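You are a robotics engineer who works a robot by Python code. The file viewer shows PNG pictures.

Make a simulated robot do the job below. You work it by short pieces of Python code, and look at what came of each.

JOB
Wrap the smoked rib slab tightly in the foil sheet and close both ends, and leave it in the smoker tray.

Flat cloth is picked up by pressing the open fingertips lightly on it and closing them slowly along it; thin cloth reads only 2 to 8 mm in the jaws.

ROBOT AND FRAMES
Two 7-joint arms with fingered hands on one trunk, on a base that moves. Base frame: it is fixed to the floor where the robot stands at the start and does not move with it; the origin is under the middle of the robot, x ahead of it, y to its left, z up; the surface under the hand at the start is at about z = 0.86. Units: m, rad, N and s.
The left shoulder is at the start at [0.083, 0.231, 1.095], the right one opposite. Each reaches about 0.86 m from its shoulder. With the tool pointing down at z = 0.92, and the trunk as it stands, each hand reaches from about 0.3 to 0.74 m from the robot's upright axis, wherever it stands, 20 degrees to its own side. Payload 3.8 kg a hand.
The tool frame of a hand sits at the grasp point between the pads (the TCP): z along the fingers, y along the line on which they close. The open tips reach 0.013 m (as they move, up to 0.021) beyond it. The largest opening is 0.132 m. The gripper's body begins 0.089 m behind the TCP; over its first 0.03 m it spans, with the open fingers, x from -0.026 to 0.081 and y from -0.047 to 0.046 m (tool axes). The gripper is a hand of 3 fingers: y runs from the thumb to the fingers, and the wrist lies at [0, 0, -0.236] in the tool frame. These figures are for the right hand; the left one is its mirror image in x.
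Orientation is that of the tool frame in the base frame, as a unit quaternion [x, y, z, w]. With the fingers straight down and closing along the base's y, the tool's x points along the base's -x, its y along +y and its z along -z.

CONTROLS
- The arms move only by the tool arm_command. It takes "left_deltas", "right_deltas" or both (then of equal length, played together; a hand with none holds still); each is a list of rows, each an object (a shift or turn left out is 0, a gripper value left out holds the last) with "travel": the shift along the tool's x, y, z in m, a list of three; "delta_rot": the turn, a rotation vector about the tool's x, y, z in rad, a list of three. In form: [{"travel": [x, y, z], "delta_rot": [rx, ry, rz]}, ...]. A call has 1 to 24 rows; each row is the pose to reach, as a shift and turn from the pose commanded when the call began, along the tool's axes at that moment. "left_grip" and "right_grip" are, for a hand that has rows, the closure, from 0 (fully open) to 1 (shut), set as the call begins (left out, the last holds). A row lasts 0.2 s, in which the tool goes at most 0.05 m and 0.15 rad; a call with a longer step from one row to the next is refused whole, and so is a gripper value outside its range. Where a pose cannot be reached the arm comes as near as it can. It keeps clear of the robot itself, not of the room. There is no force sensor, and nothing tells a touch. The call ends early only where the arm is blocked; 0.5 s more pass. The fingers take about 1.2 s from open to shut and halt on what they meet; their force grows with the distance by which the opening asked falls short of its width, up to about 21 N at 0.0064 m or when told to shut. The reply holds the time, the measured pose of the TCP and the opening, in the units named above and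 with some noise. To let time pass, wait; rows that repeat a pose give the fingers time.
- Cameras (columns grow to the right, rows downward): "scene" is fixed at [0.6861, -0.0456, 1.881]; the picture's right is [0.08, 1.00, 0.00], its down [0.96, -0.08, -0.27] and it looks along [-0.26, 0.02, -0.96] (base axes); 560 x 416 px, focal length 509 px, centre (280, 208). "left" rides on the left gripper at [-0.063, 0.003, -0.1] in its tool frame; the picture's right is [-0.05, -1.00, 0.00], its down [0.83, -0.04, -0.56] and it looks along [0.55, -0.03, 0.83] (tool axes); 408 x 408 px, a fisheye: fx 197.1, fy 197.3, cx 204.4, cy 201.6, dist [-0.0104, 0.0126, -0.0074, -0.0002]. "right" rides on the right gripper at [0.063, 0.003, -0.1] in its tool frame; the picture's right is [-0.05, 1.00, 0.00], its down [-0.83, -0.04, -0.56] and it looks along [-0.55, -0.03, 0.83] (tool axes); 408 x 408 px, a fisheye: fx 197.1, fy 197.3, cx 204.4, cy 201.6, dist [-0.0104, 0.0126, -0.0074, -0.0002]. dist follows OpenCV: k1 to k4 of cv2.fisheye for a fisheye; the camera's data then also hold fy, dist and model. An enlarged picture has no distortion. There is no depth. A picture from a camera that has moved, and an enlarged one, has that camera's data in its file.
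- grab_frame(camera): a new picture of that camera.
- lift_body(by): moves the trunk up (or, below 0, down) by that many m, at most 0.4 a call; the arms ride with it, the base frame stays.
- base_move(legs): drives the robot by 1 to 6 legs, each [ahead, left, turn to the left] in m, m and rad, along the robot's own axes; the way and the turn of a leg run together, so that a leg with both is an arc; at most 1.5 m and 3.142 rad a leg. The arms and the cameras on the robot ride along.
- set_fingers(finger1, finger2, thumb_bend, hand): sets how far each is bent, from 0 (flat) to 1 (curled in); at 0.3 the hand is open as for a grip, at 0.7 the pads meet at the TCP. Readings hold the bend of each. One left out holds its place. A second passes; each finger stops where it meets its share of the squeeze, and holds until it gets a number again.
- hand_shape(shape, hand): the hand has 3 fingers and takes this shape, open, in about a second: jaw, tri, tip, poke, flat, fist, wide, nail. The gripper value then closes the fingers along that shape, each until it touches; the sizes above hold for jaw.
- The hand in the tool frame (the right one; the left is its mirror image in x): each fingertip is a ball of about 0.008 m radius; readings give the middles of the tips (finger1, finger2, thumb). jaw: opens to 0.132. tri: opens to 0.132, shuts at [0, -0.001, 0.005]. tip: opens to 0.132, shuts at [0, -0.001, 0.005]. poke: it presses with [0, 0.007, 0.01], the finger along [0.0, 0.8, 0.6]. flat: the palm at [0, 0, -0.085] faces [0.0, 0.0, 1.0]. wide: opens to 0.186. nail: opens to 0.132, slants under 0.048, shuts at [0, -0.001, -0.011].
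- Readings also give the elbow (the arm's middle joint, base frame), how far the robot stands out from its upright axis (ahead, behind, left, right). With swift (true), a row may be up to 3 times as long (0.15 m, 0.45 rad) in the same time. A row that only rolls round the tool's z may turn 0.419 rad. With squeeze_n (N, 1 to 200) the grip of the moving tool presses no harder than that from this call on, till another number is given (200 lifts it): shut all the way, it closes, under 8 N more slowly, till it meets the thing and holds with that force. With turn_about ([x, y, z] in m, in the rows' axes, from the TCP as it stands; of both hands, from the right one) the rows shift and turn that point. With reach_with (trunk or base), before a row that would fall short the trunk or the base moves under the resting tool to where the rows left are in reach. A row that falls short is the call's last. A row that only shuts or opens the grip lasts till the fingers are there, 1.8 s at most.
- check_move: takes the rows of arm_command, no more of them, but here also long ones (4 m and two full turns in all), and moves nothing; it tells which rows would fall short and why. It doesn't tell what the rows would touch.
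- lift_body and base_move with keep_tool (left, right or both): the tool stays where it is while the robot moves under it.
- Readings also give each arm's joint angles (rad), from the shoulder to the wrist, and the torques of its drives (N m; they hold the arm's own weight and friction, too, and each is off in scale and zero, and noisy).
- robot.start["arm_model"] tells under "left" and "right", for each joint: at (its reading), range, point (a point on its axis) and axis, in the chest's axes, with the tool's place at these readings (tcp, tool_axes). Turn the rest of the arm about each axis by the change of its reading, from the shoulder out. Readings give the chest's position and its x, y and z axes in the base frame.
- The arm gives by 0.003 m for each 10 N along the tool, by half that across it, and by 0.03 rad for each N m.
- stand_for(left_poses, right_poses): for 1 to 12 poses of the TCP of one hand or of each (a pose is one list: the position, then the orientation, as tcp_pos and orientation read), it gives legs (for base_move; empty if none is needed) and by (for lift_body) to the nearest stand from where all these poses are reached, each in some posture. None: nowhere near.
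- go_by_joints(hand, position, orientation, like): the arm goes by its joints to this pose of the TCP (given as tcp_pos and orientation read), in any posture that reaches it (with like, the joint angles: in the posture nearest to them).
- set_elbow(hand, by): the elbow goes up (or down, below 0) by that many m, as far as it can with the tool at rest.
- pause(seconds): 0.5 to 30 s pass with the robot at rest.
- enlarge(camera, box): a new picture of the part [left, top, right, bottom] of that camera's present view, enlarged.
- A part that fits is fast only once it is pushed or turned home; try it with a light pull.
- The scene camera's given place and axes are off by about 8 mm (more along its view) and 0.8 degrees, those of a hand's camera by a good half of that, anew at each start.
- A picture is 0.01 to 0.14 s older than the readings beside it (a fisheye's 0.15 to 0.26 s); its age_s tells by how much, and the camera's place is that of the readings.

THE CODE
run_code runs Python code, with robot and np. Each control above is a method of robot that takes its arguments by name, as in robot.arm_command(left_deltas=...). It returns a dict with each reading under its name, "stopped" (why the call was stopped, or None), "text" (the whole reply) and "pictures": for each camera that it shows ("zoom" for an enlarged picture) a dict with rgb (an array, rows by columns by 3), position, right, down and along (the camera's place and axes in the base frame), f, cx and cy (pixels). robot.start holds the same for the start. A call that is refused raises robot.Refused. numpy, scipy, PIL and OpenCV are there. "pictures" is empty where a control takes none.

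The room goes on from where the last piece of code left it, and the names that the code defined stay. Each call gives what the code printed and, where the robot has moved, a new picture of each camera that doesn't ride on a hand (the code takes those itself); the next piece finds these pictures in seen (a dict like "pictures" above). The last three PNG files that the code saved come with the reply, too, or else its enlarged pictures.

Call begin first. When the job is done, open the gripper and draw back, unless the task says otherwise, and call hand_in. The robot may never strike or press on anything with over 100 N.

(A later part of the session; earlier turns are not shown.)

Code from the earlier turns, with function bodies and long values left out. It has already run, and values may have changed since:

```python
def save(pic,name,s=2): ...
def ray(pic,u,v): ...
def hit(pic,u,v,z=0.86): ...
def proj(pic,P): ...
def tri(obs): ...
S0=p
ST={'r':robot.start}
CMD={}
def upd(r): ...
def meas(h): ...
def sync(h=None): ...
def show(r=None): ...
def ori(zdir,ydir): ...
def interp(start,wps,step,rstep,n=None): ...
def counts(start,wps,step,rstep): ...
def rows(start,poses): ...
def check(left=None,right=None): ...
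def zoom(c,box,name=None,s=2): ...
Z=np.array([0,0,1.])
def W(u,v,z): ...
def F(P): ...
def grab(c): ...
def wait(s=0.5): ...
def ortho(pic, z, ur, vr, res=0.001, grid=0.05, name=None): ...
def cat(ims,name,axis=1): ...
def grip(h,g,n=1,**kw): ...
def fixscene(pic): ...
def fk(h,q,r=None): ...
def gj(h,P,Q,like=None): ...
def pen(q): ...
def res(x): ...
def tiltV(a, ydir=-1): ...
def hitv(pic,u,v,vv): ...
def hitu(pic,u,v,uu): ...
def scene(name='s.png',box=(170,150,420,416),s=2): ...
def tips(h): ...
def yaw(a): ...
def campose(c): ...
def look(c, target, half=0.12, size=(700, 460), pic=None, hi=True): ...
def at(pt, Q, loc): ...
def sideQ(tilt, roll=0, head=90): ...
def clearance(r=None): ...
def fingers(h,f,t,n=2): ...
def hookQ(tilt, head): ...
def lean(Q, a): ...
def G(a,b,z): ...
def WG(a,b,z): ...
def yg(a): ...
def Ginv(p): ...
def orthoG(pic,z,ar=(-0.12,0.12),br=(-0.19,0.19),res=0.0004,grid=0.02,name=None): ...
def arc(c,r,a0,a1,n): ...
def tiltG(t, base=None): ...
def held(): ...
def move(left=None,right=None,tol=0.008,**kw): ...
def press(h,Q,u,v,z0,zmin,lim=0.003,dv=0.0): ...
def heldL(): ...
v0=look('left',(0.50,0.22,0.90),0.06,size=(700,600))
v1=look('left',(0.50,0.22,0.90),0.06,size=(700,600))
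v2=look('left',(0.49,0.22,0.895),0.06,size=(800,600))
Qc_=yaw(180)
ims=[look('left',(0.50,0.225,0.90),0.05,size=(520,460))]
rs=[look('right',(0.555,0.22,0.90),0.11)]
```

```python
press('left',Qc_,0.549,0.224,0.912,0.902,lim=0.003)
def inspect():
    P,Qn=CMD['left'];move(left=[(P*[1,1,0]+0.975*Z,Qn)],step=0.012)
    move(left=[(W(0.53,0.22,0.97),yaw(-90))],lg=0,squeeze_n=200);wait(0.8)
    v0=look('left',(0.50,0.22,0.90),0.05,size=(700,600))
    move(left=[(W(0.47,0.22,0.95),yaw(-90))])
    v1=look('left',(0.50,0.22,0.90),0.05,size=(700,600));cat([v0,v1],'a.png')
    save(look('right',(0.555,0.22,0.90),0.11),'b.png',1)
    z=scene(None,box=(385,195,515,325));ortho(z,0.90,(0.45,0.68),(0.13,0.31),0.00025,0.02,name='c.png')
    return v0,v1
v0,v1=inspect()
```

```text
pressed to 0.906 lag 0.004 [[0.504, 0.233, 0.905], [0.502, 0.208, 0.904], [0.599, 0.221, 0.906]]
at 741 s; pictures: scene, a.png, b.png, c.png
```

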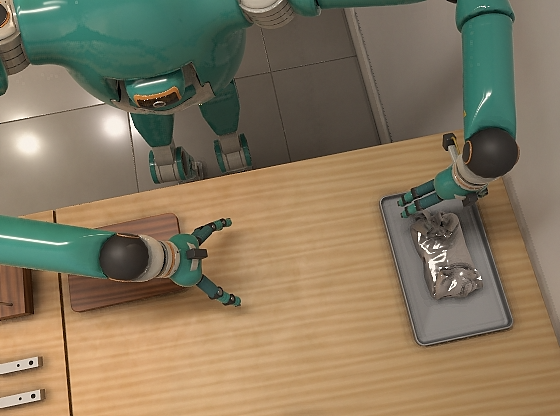

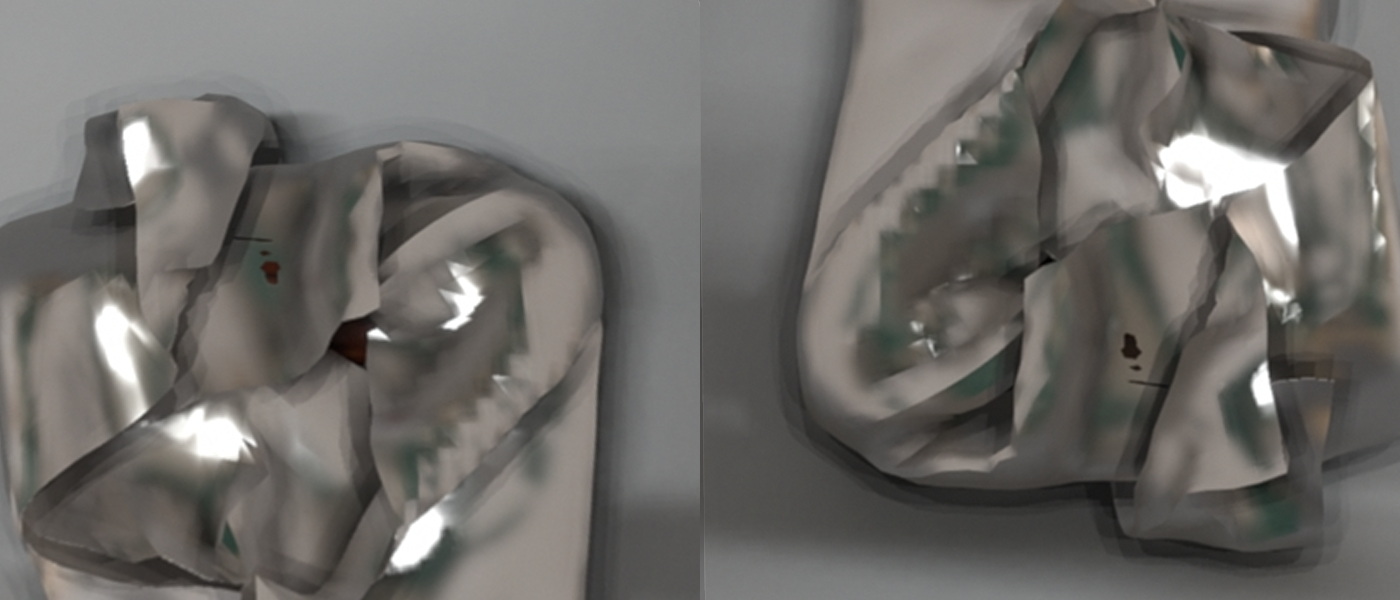

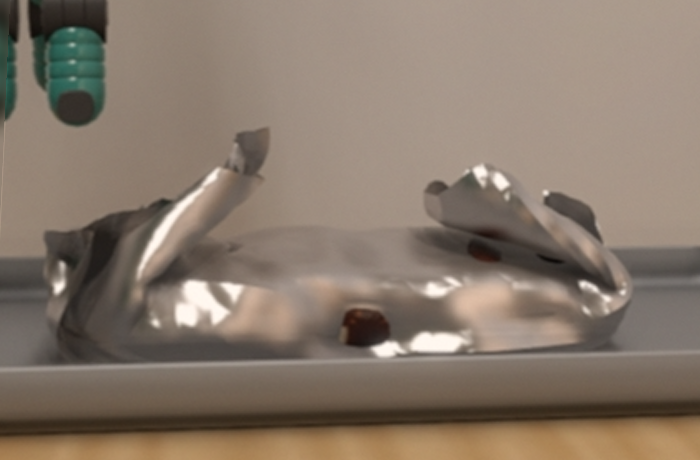

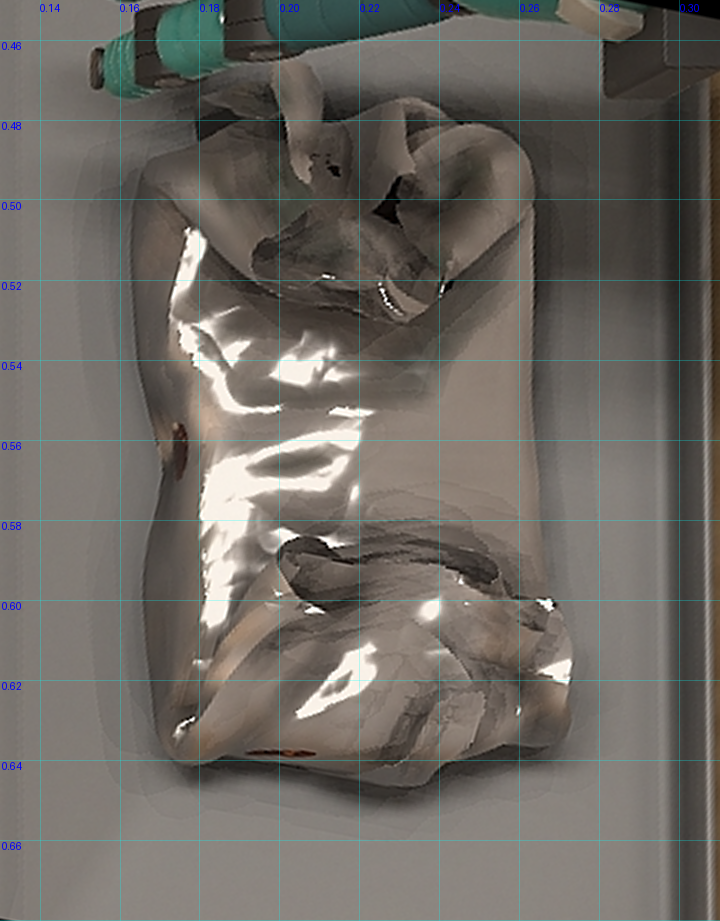

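```python
move(left=[(W(0.50,0.217,0.98),yaw(-90)),(W(0.546,0.217,0.98),Qc_)],step=0.02)
move(left=[(W(0.541,0.217,0.935),Qc_)],step=0.01)
move(left=[(W(0.541,0.217,0.9095),Qc_)],step=0.003);print(tips('left'))
ims=[look('left',(0.495,0.22,0.90),0.05,size=(520,460))]
r=move(left=[(W(0.546,0.217,0.9095),Qc_)]*4,lg=0.12,squeeze_n=8);print(r['left_grip_width'],tips('left').round(3).tolist())
ims.append(look('left',(0.495,0.22,0.90),0.05,size=(520,460)))
r=move(left=[(W(0.552,0.217,0.9095),Qc_)]*4,lg=0.26,squeeze_n=8);print(r['left_grip_width'],tips('left').round(3).tolist())
press('left',Qc_,0.552,0.217,0.9095,0.902,lim=0.003)
ims.append(look('left',(0.495,0.22,0.90),0.05,size=(520,460)))
cat(ims,'d.png')
P,Qn=CMD['left'];move(left=[(P*[1,1,0]+0.975*Z,Qn)],step=0.012)
move(left=[(W(0.53,0.22,0.97),yaw(-90))],lg=0,squeeze_n=200);wait(0.8)
v0=look('left',(0.50,0.22,0.90),0.05,size=(700,600))
move(left=[(W(0.47,0.22,0.95),yaw(-90))])
v1=look('left',(0.50,0.22,0.90),0.05,size=(700,600));cat([v0,v1],'a.png')
z=scene(None,box=(385,195,515,325));ortho(z,0.90,(0.45,0.68),(0.13,0.31),0.00025,0.02,name='c.png')
```

```text
[[0.4654 0.2271 0.903 ]
 [0.4644 0.2028 0.9034]
 [0.6156 0.2161 0.9047]]
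0.1117 [[0.487, 0.227, 0.903], [0.487, 0.202, 0.904], [0.609, 0.215, 0.905]]
0.0849 [[0.502, 0.226, 0.905], [0.503, 0.203, 0.903], [0.604, 0.215, 0.906]]
pressed to 0.9035 lag 0.0038 [[0.503, 0.225, 0.9], [0.503, 0.202, 0.903], [0.604, 0.213, 0.904]]
at 760 s; pictures: scene, d.png, a.png, c.png
```

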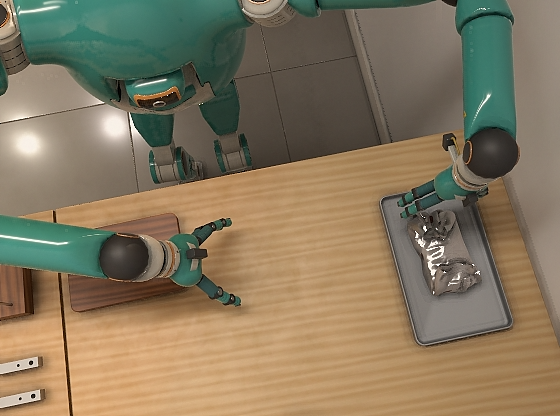

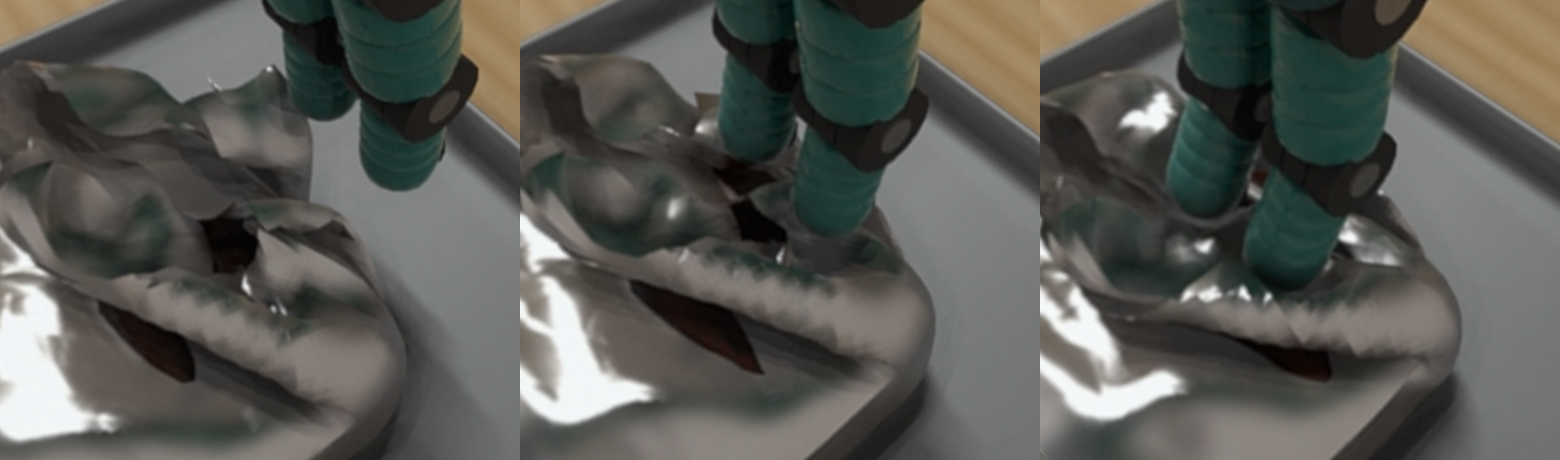

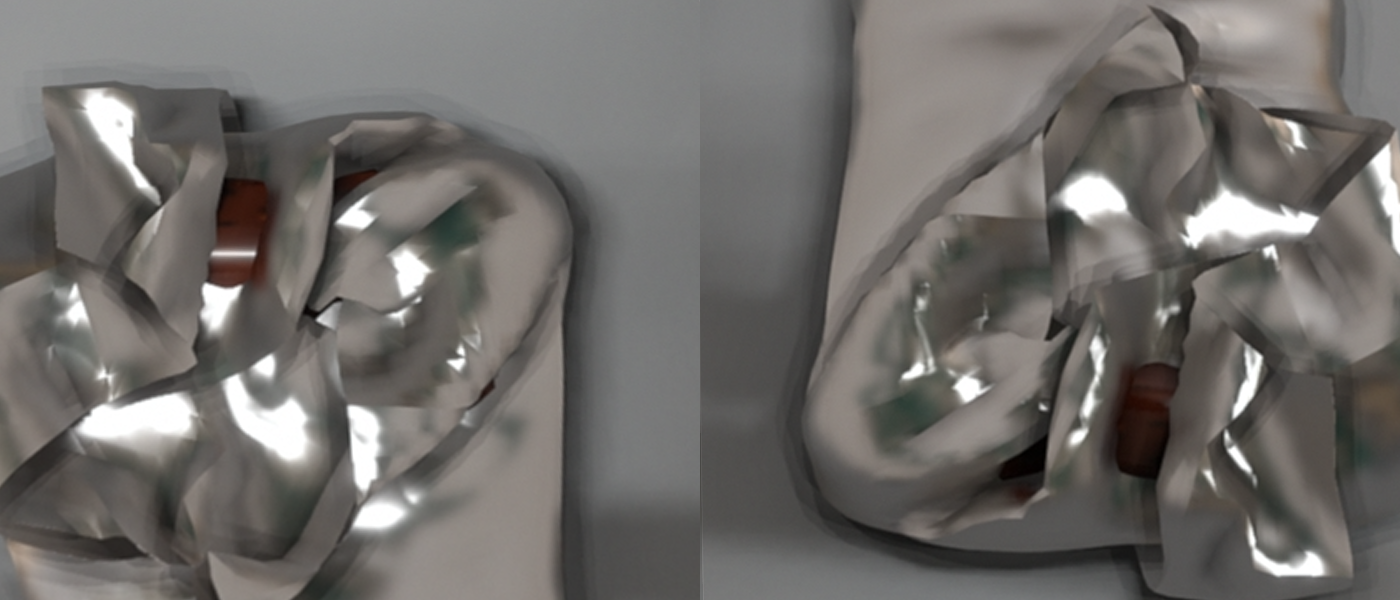

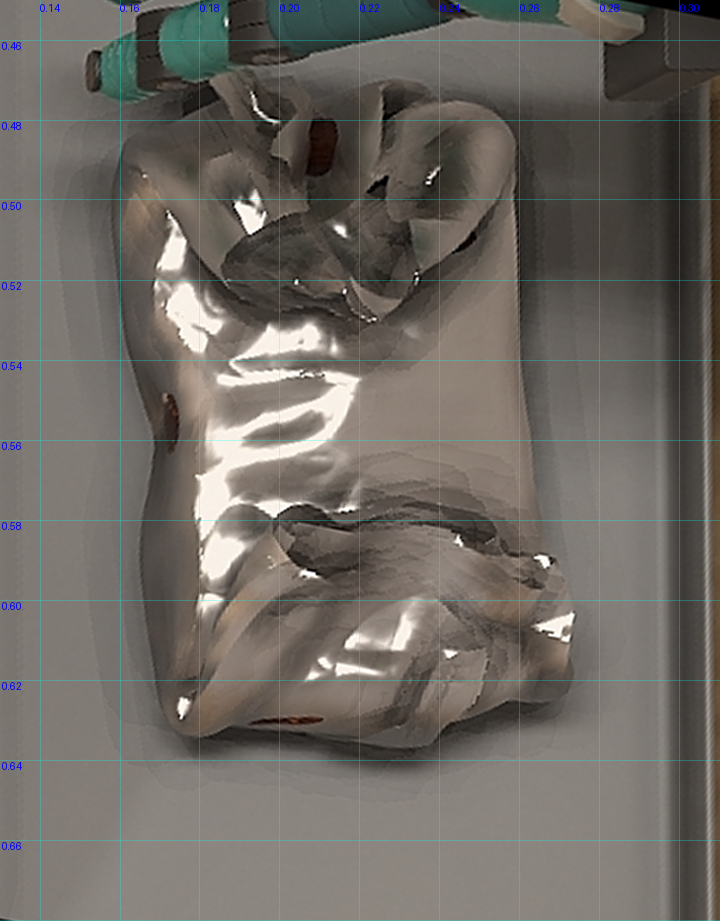

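```python
move(left=[(W(0.50,0.20,0.98),yaw(-90)),(W(0.551,0.197,0.97),Qc_)],step=0.02,lg=0.5);wait(0.6)
rs=[look('right',(0.555,0.21,0.90),0.11)]
press('left',Qc_,0.552,0.197,0.95,0.904,lim=0.003)
rs.append(look('right',(0.555,0.21,0.90),0.11));cat(rs,'d.png')
P,Qn=CMD['left'];move(left=[(P*[1,1,0]+0.975*Z,Qn)],step=0.008)
move(left=[(W(0.53,0.215,0.97),yaw(-90))],lg=0,squeeze_n=200);wait(0.8)
v0=look('left',(0.50,0.215,0.90),0.055,size=(700,600))
move(left=[(W(0.47,0.22,0.95),yaw(-90))])
cat([v0,look('right',(0.555,0.21,0.90),0.11,size=(700,600))],'a.png')
z=scene(None,box=(385,195,515,325));ortho(z,0.90,(0.45,0.68),(0.13,0.31),0.00025,0.02,name='c.png')
```

```text
pressed to 0.904 lag 0.002 [[0.511, 0.207, 0.901], [0.512, 0.182, 0.901], [0.595, 0.195, 0.902]]
at 782 s; pictures: scene, d.png, a.png, c.png
```

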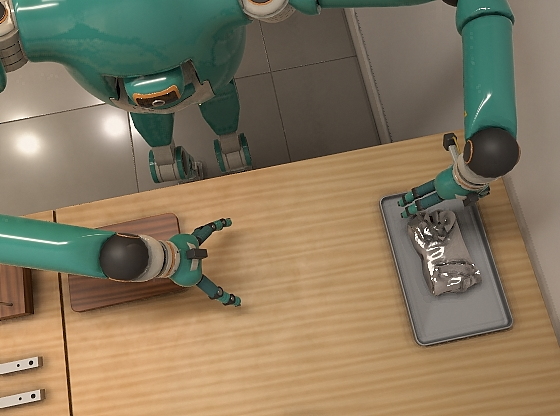

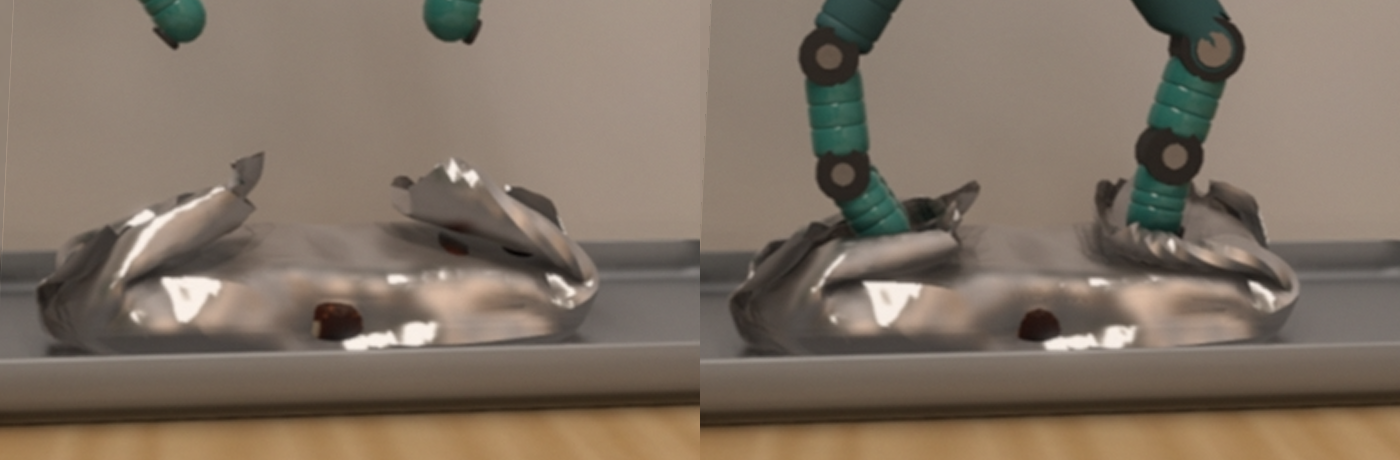

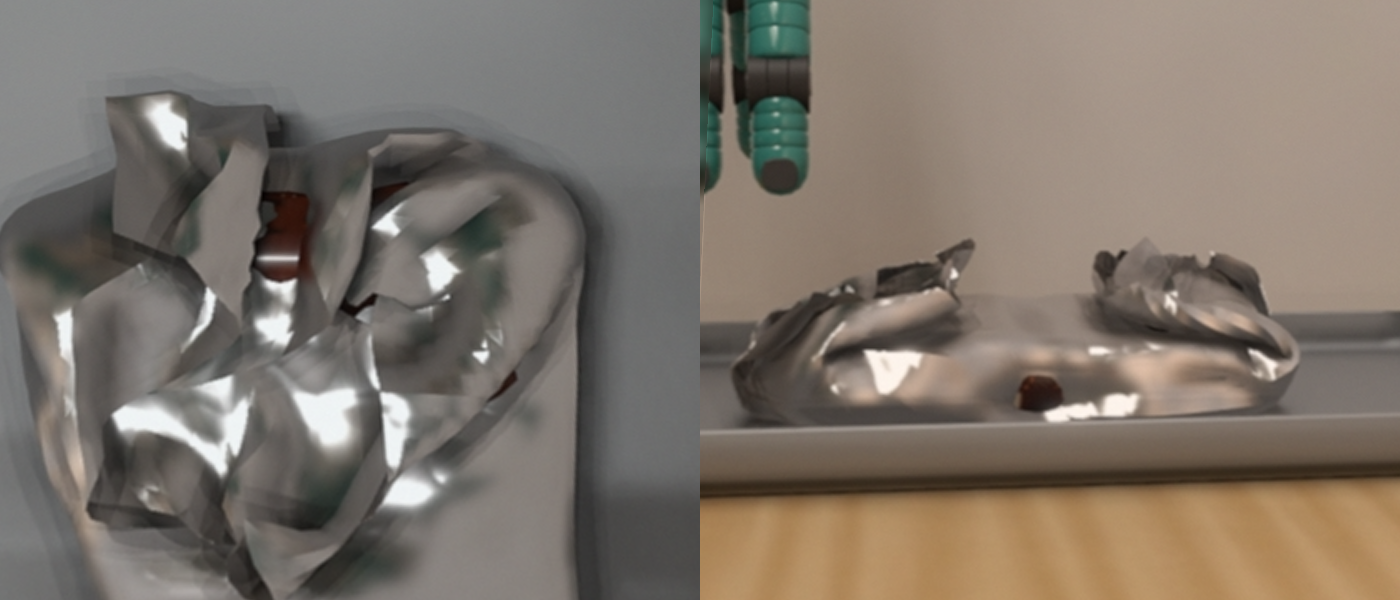

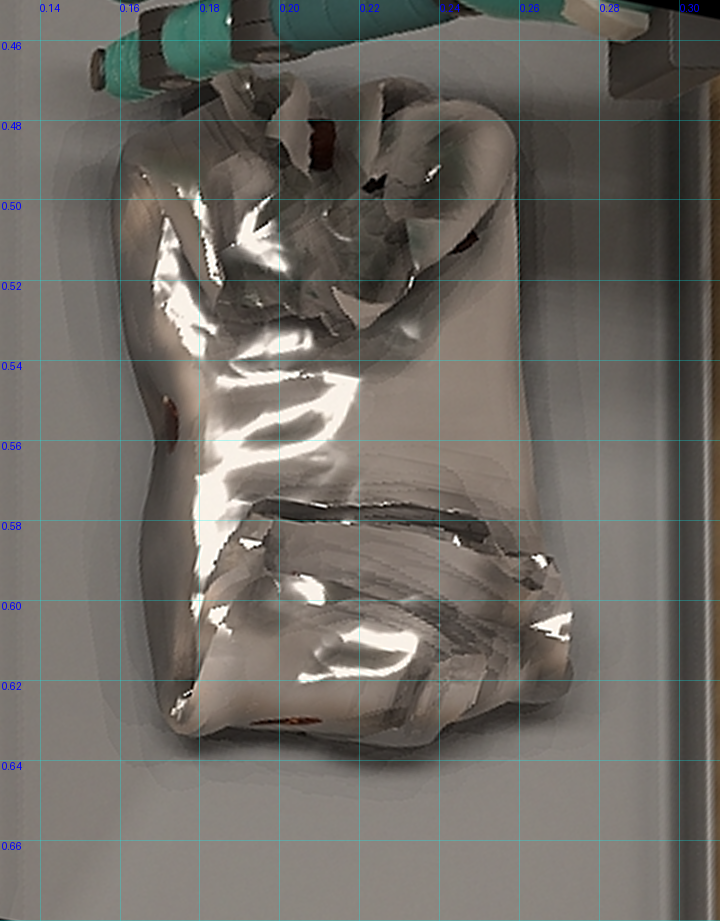

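```python
Qy=yaw(90)
move(left=[(W(0.48,0.217,0.97),yaw(180)),(W(0.484,0.218,0.96),Qy)],step=0.02,lg=0.68);wait(0.8);print(clearance())
move(left=[(W(0.484,0.218,0.925),Qy)],step=0.008)
r=move(left=[(W(0.484,0.218,0.909),Qy)],step=0.003);print(tips('left').round(3).tolist())
ims=[look('left',(0.487,0.215,0.90),0.05,size=(700,520))]
r=grip('left',0.78,5,squeeze_n=5);print(r['left_grip_width'],tips('left').round(3).tolist())
ims.append(look('left',(0.487,0.215,0.90),0.05,size=(700,520)));cat(ims,'d.png')
```

```text
{'left': 0.06387094055482945, 'right': 0.0926037153689589}
[[0.497, 0.246, 0.905], [0.473, 0.246, 0.904], [0.485, 0.187, 0.906]]
0.0249 [[0.496, 0.237, 0.904], [0.473, 0.236, 0.905], [0.484, 0.198, 0.906]]
at 793 s; pictures: scene, d.png
```

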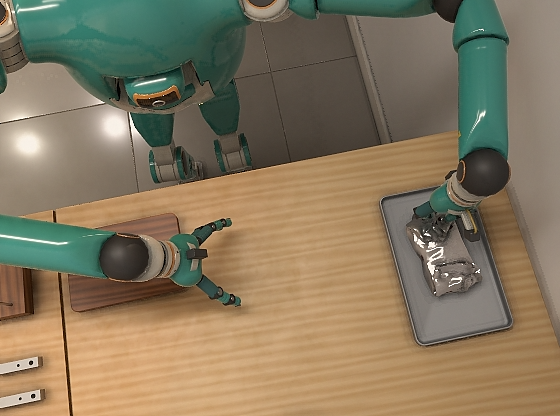

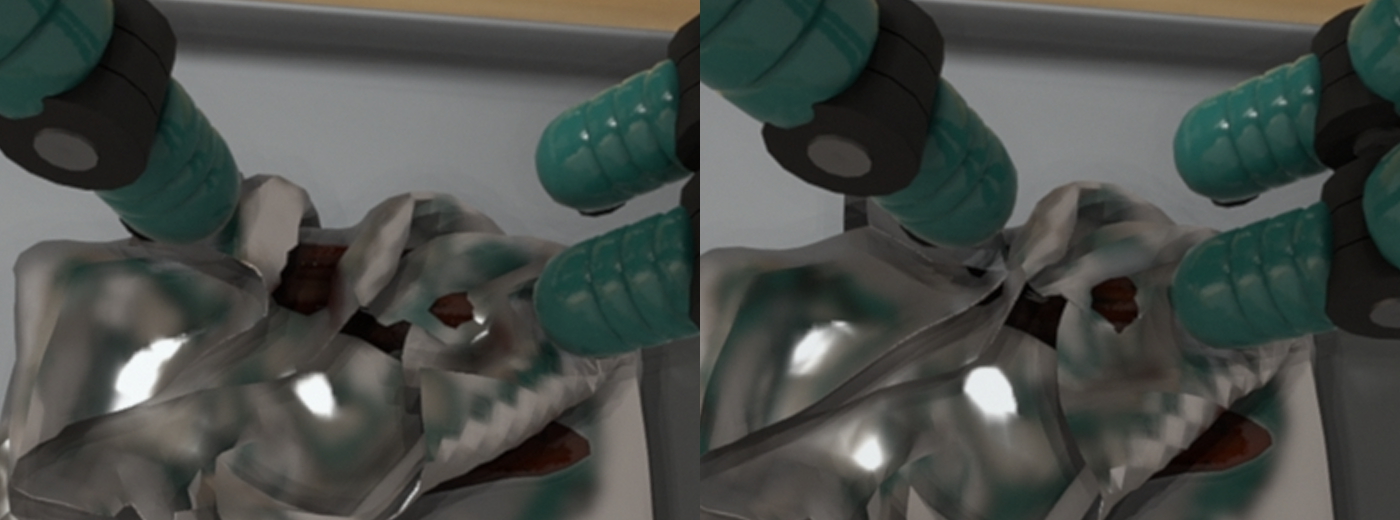

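```python
move(left=[(W(0.484,0.218,0.96),Qy)],step=0.005)
v2=look('left',(0.49,0.215,0.90),0.055,size=(700,600))
move(left=[(W(0.50,0.217,0.975),yaw(180)),(W(0.53,0.215,0.97),yaw(-90))],lg=0,squeeze_n=200);wait(0.8)
v0=look('left',(0.50,0.215,0.90),0.055,size=(700,600))
move(left=[(W(0.47,0.22,0.95),yaw(-90))])
v1=look('left',(0.495,0.215,0.90),0.055,size=(700,600))
cat([v0,v1],'a.png');save(v2,'b.png',1)
z=scene(None,box=(385,195,515,325));ortho(z,0.90,(0.45,0.68),(0.13,0.31),0.00025,0.02,name='c.png')
```

```text
at 804 s; pictures: scene, a.png, b.png, c.png
```

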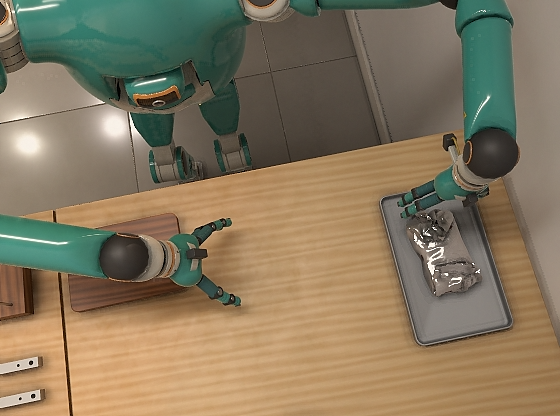

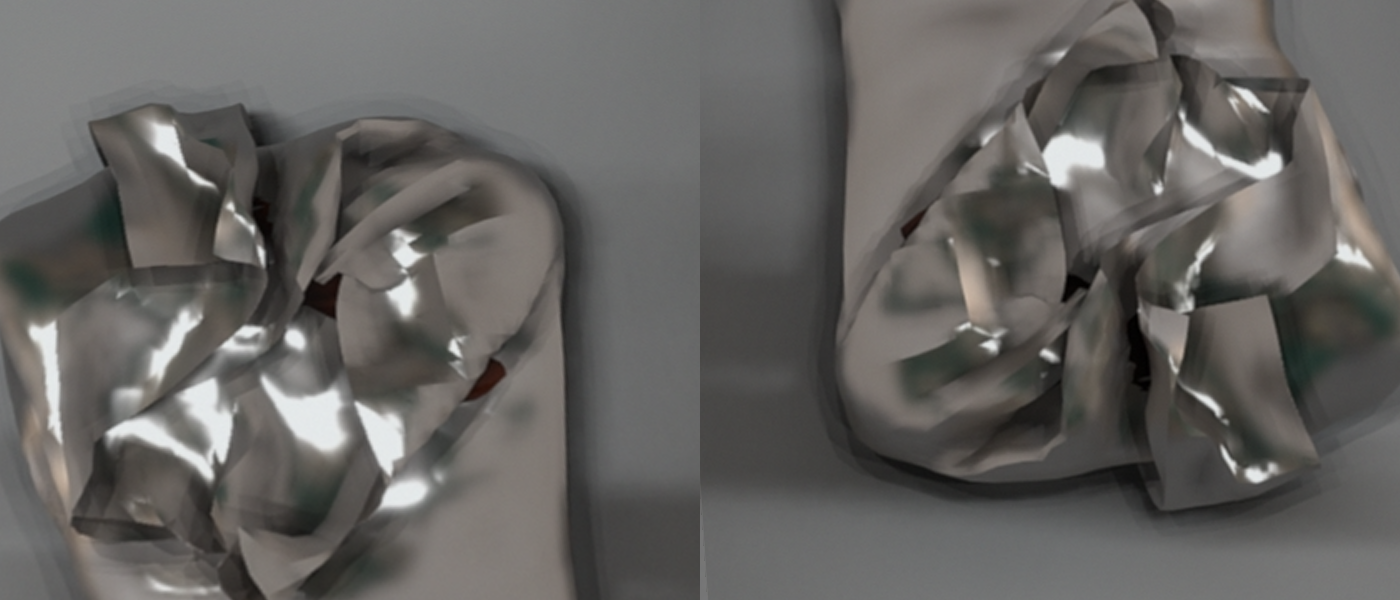

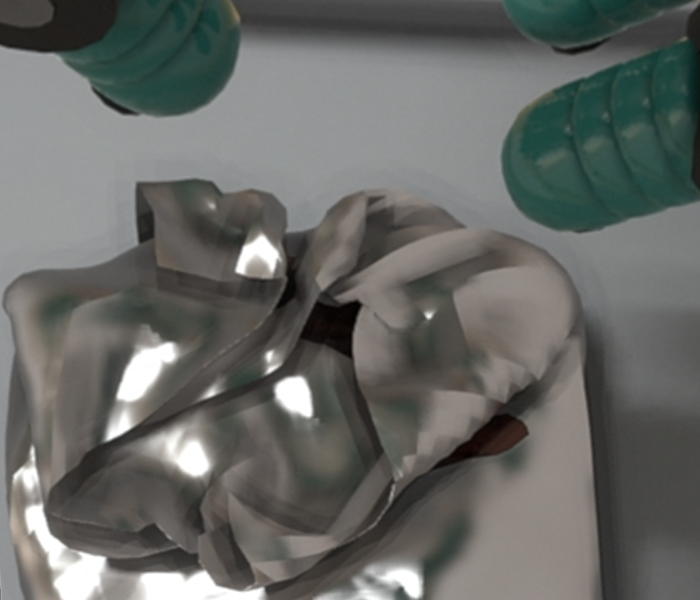

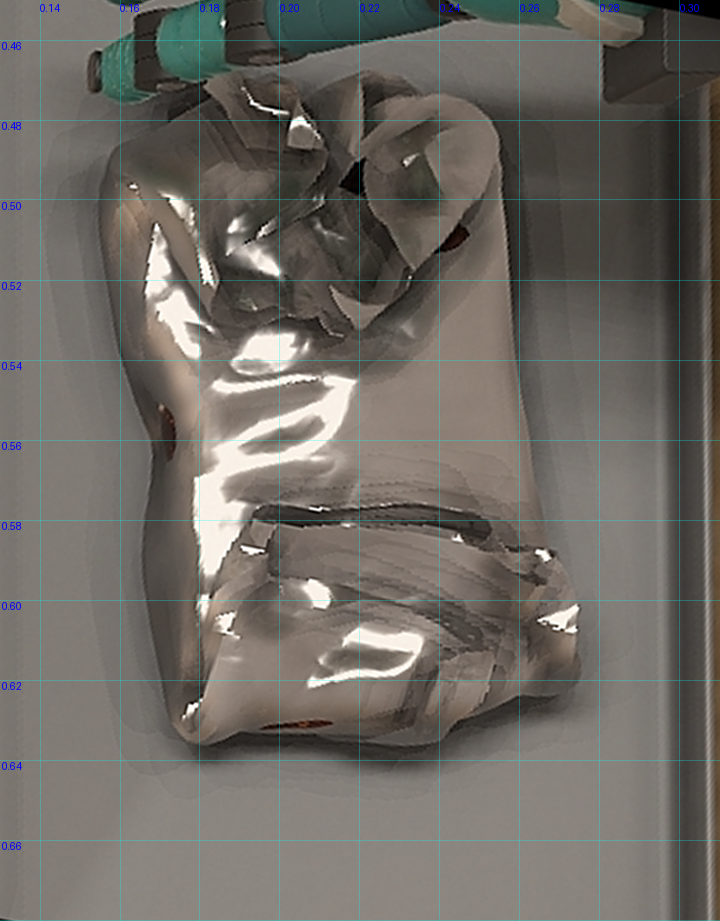

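```python
move(left=[(W(0.50,0.208,0.98),yaw(-90)),(W(0.541,0.208,0.98),Qc_)],step=0.02)
move(left=[(W(0.539,0.208,0.935),Qc_)],step=0.01)
move(left=[(W(0.539,0.208,0.911),Qc_)],step=0.003);print(tips('left'))
ims=[look('left',(0.49,0.215,0.90),0.05,size=(520,460))]
r=move(left=[(W(0.545,0.209,0.911),Qc_)]*4,lg=0.12,squeeze_n=6);print(r['left_grip_width'],tips('left').round(3).tolist())
ims.append(look('left',(0.49,0.215,0.90),0.05,size=(520,460)))
r=move(left=[(W(0.551,0.211,0.911),Qc_)]*4,lg=0.22,squeeze_n=6);print(r['left_grip_width'],tips('left').round(3).tolist())
press('left',Qc_,0.551,0.211,0.911,0.905,lim=0.002)
ims.append(look('left',(0.49,0.215,0.90),0.05,size=(520,460)))
cat(ims,'d.png')
P,Qn=CMD['left'];move(left=[(P*[1,1,0]+0.975*Z,Qn)],step=0.008)
move(left=[(W(0.53,0.215,0.97),yaw(-90))],lg=0,squeeze_n=200);wait(0.8)
v0=look('left',(0.50,0.215,0.90),0.055,size=(700,600))
move(left=[(W(0.47,0.22,0.95),yaw(-90))])
v1=look('left',(0.495,0.215,0.90),0.055,size=(700,600));cat([v0,v1],'a.png')
z=scene(None,box=(385,195,515,325));ortho(z,0.90,(0.45,0.68),(0.13,0.31),0.00025,0.02,name='c.png')
```

```text
[[0.4657 0.2192 0.9051]
 [0.4653 0.195  0.9053]
 [0.6151 0.2072 0.9058]]
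0.1171 [[0.481, 0.219, 0.905], [0.481, 0.195, 0.904], [0.61, 0.207, 0.904]]
0.0955 [[0.495, 0.22, 0.905], [0.495, 0.196, 0.905], [0.605, 0.208, 0.907]]
pressed to 0.905 lag 0.002 [[0.496, 0.221, 0.9], [0.496, 0.196, 0.901], [0.606, 0.21, 0.903]]
at 823 s; pictures: scene, d.png, a.png, c.png
```

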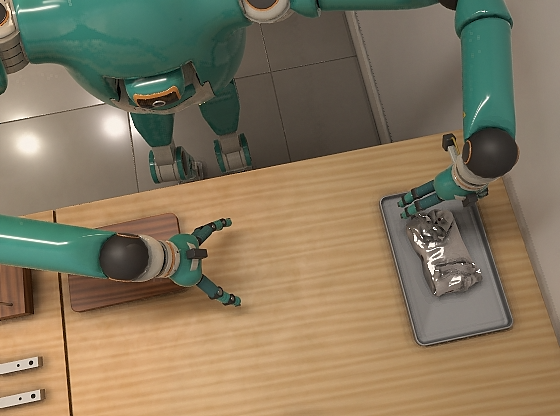

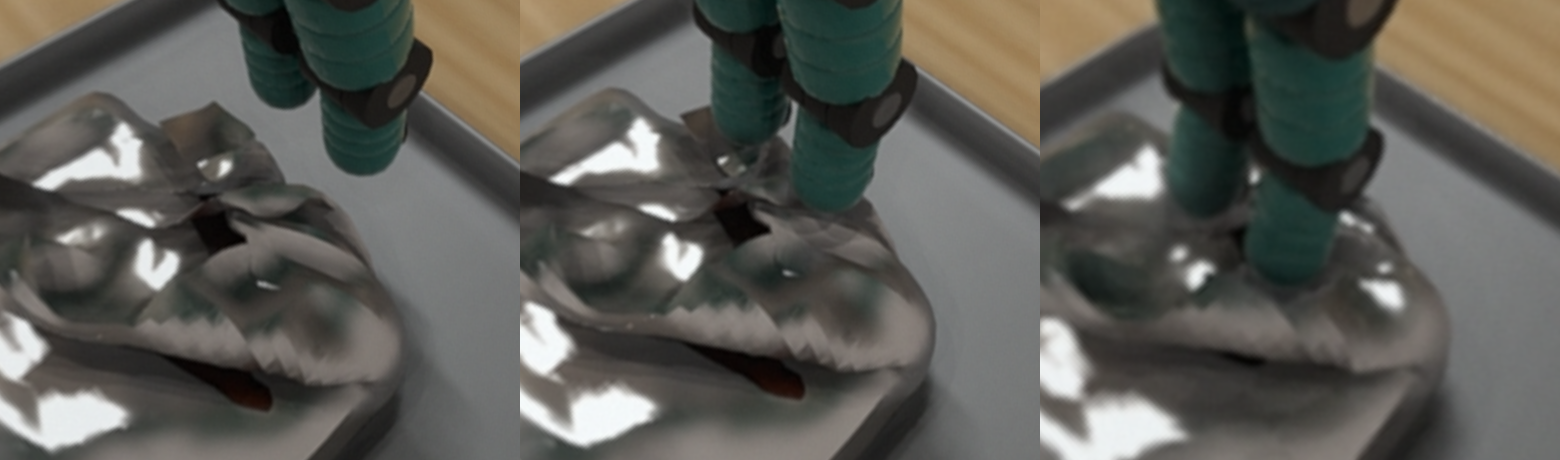

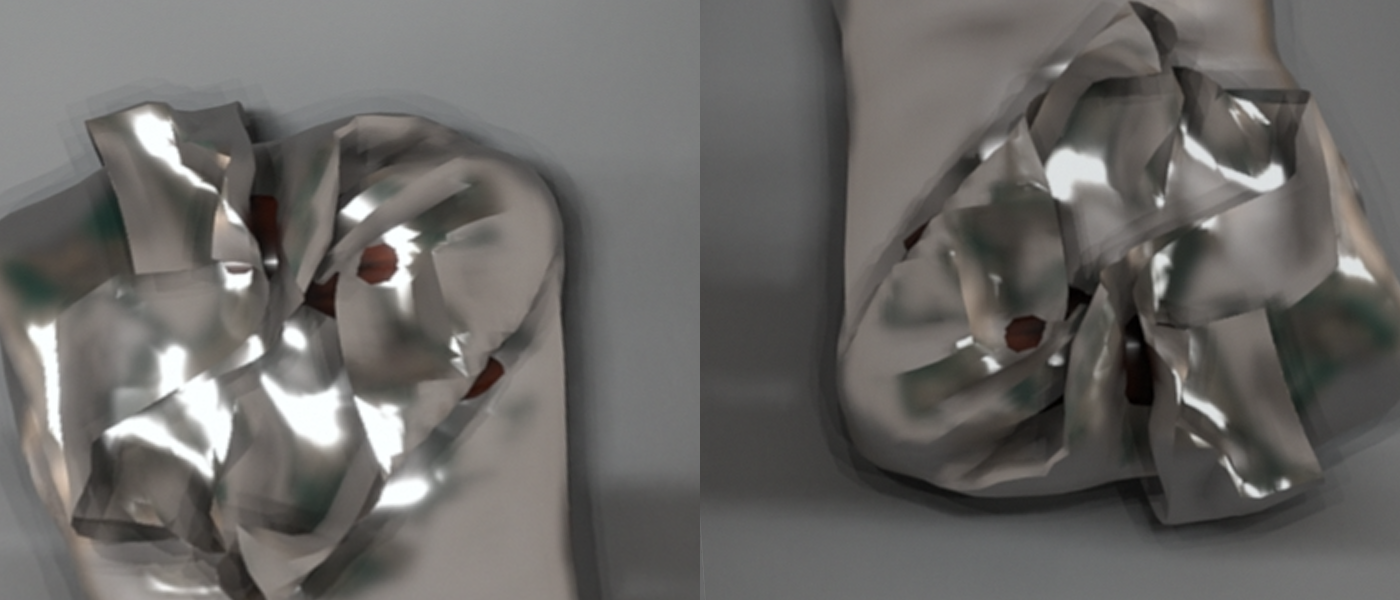

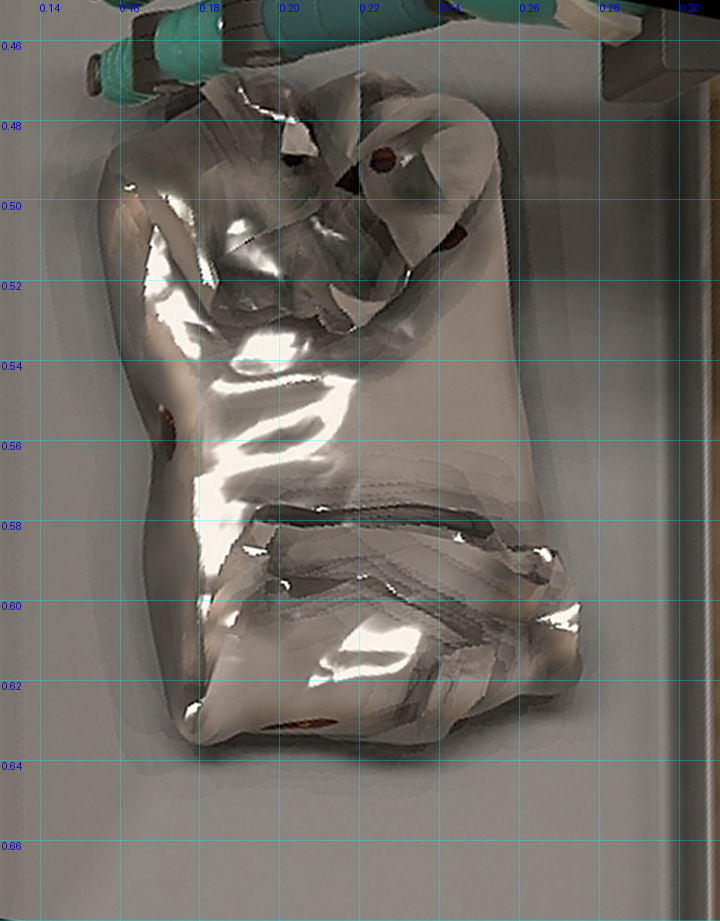

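```python
move(left=[(W(0.50,0.21,0.98),yaw(-90)),(W(0.55,0.21,0.98),yaw(180))],step=0.02)
va=look('left',(0.555,0.22,0.89),0.11,size=(700,500))
move(left=[(W(0.57,0.21,0.98),yaw(135)),(W(0.605,0.21,0.95),yaw(90))],step=0.02)
vb=look('left',(0.61,0.215,0.89),0.08,size=(700,500));cat([va,vb],'a.png')
move(left=[(W(0.58,0.19,1.03),yaw(90)),(W(0.42,-0.02,1.06),yaw(150))],step=0.02)
vr0=look('right',(0.555,0.21,0.89),0.11)
wait(10)
vr1=look('right',(0.555,0.21,0.89),0.11);cat([vr0,vr1],'b.png')
move(right=[(W(0.46,-0.25,1.0),yaw(180)),(W(0.38,-0.38,1.07),yaw(180))],rg=0);show();print(clearance())
z=scene(None,box=(0,0,560,416))
cat([ortho(fixscene(S0),0.865,(0.28,0.80),(-0.66,0.40),0.001,None),ortho(z,0.865,(0.28,0.80),(-0.66,0.40),0.001,None)],'c.png',axis=0)
```

```text
t 850.9 stopped None
left [0.4199 0.026  1.06  ] err [ 0.0002 -0.0002  0.    ] z [ 0.0017  0.0011 -1.    ] y [-0.9141  0.4055 -0.0011] w 0.1315 elb [0.235, 0.2453, 1.2077]
right [ 0.4195 -0.3345  1.0681] err [ 0.0001  0.0015 -0.0019] z [ 0.004   0.0045 -1.    ] y [-0.9942 -0.1073 -0.0045] w 0.1304 elb [0.3596, -0.6286, 1.3236]
base [0.0314, -0.2714, 0.108] out [0.494, 0.28, 0.557, 0.459] chest [0.0617, -0.2664, 1.1172]
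{'left': 0.10962426904104114, 'right': 0.22414116411972318}
at 851 s; pictures: scene, a.png, b.png, c.png
```

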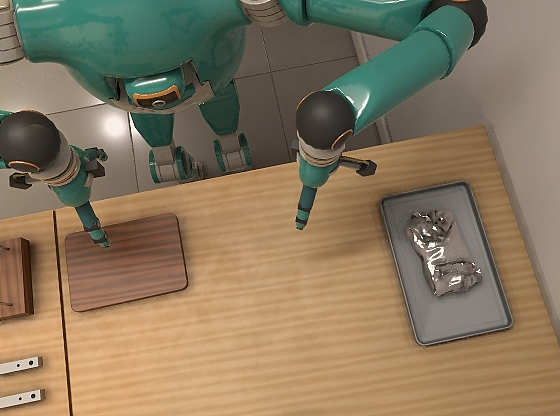

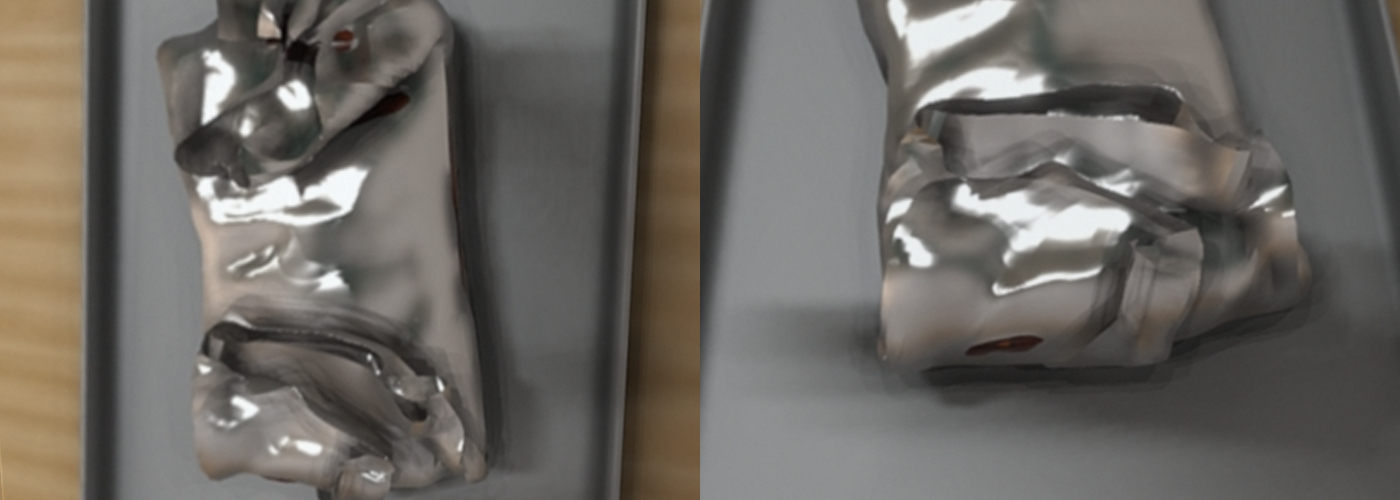

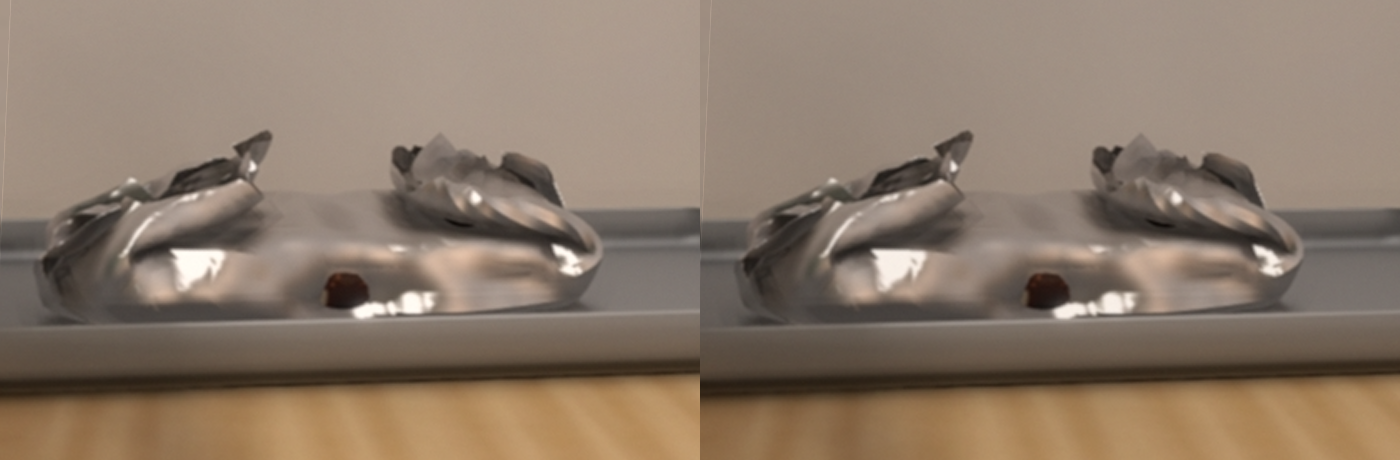

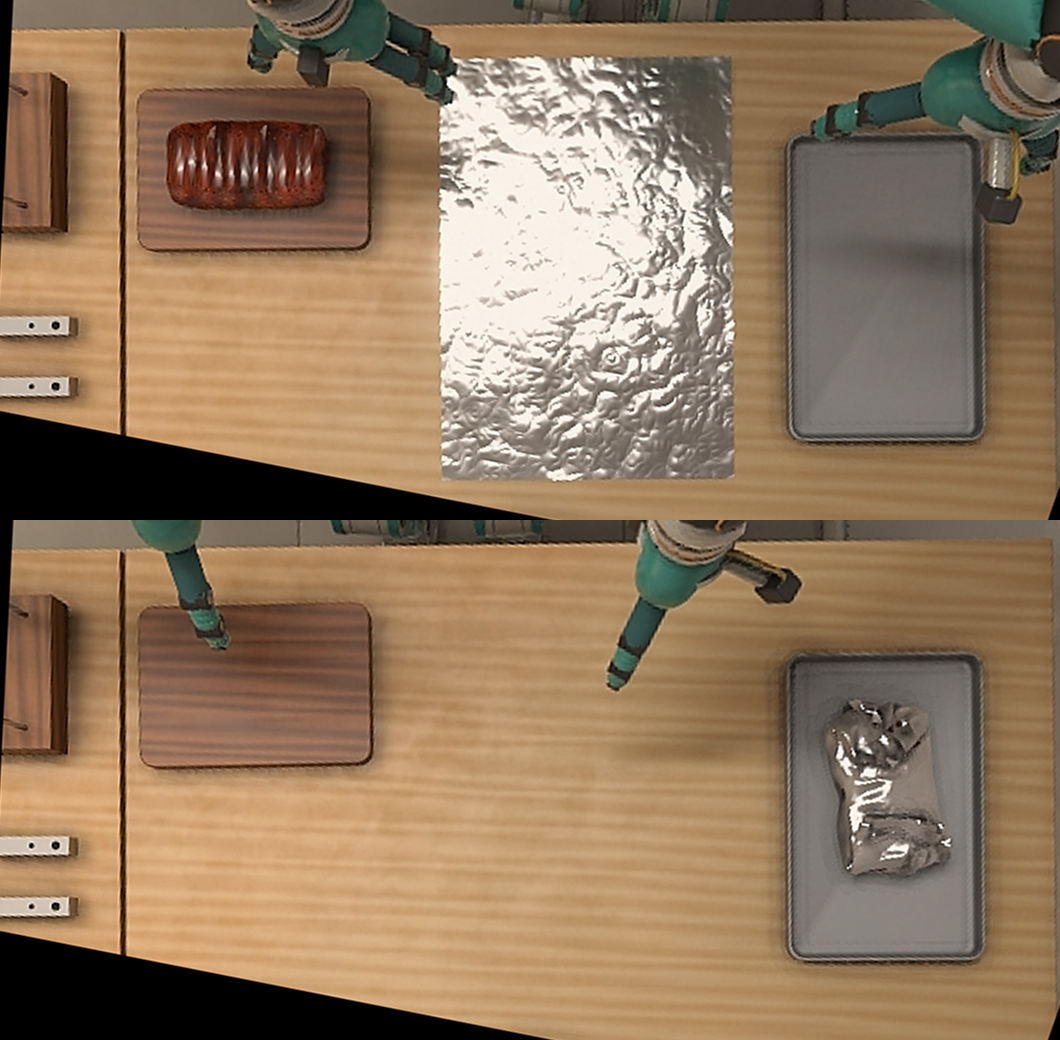

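Request:
hand_in()

```text
Handed in.
```

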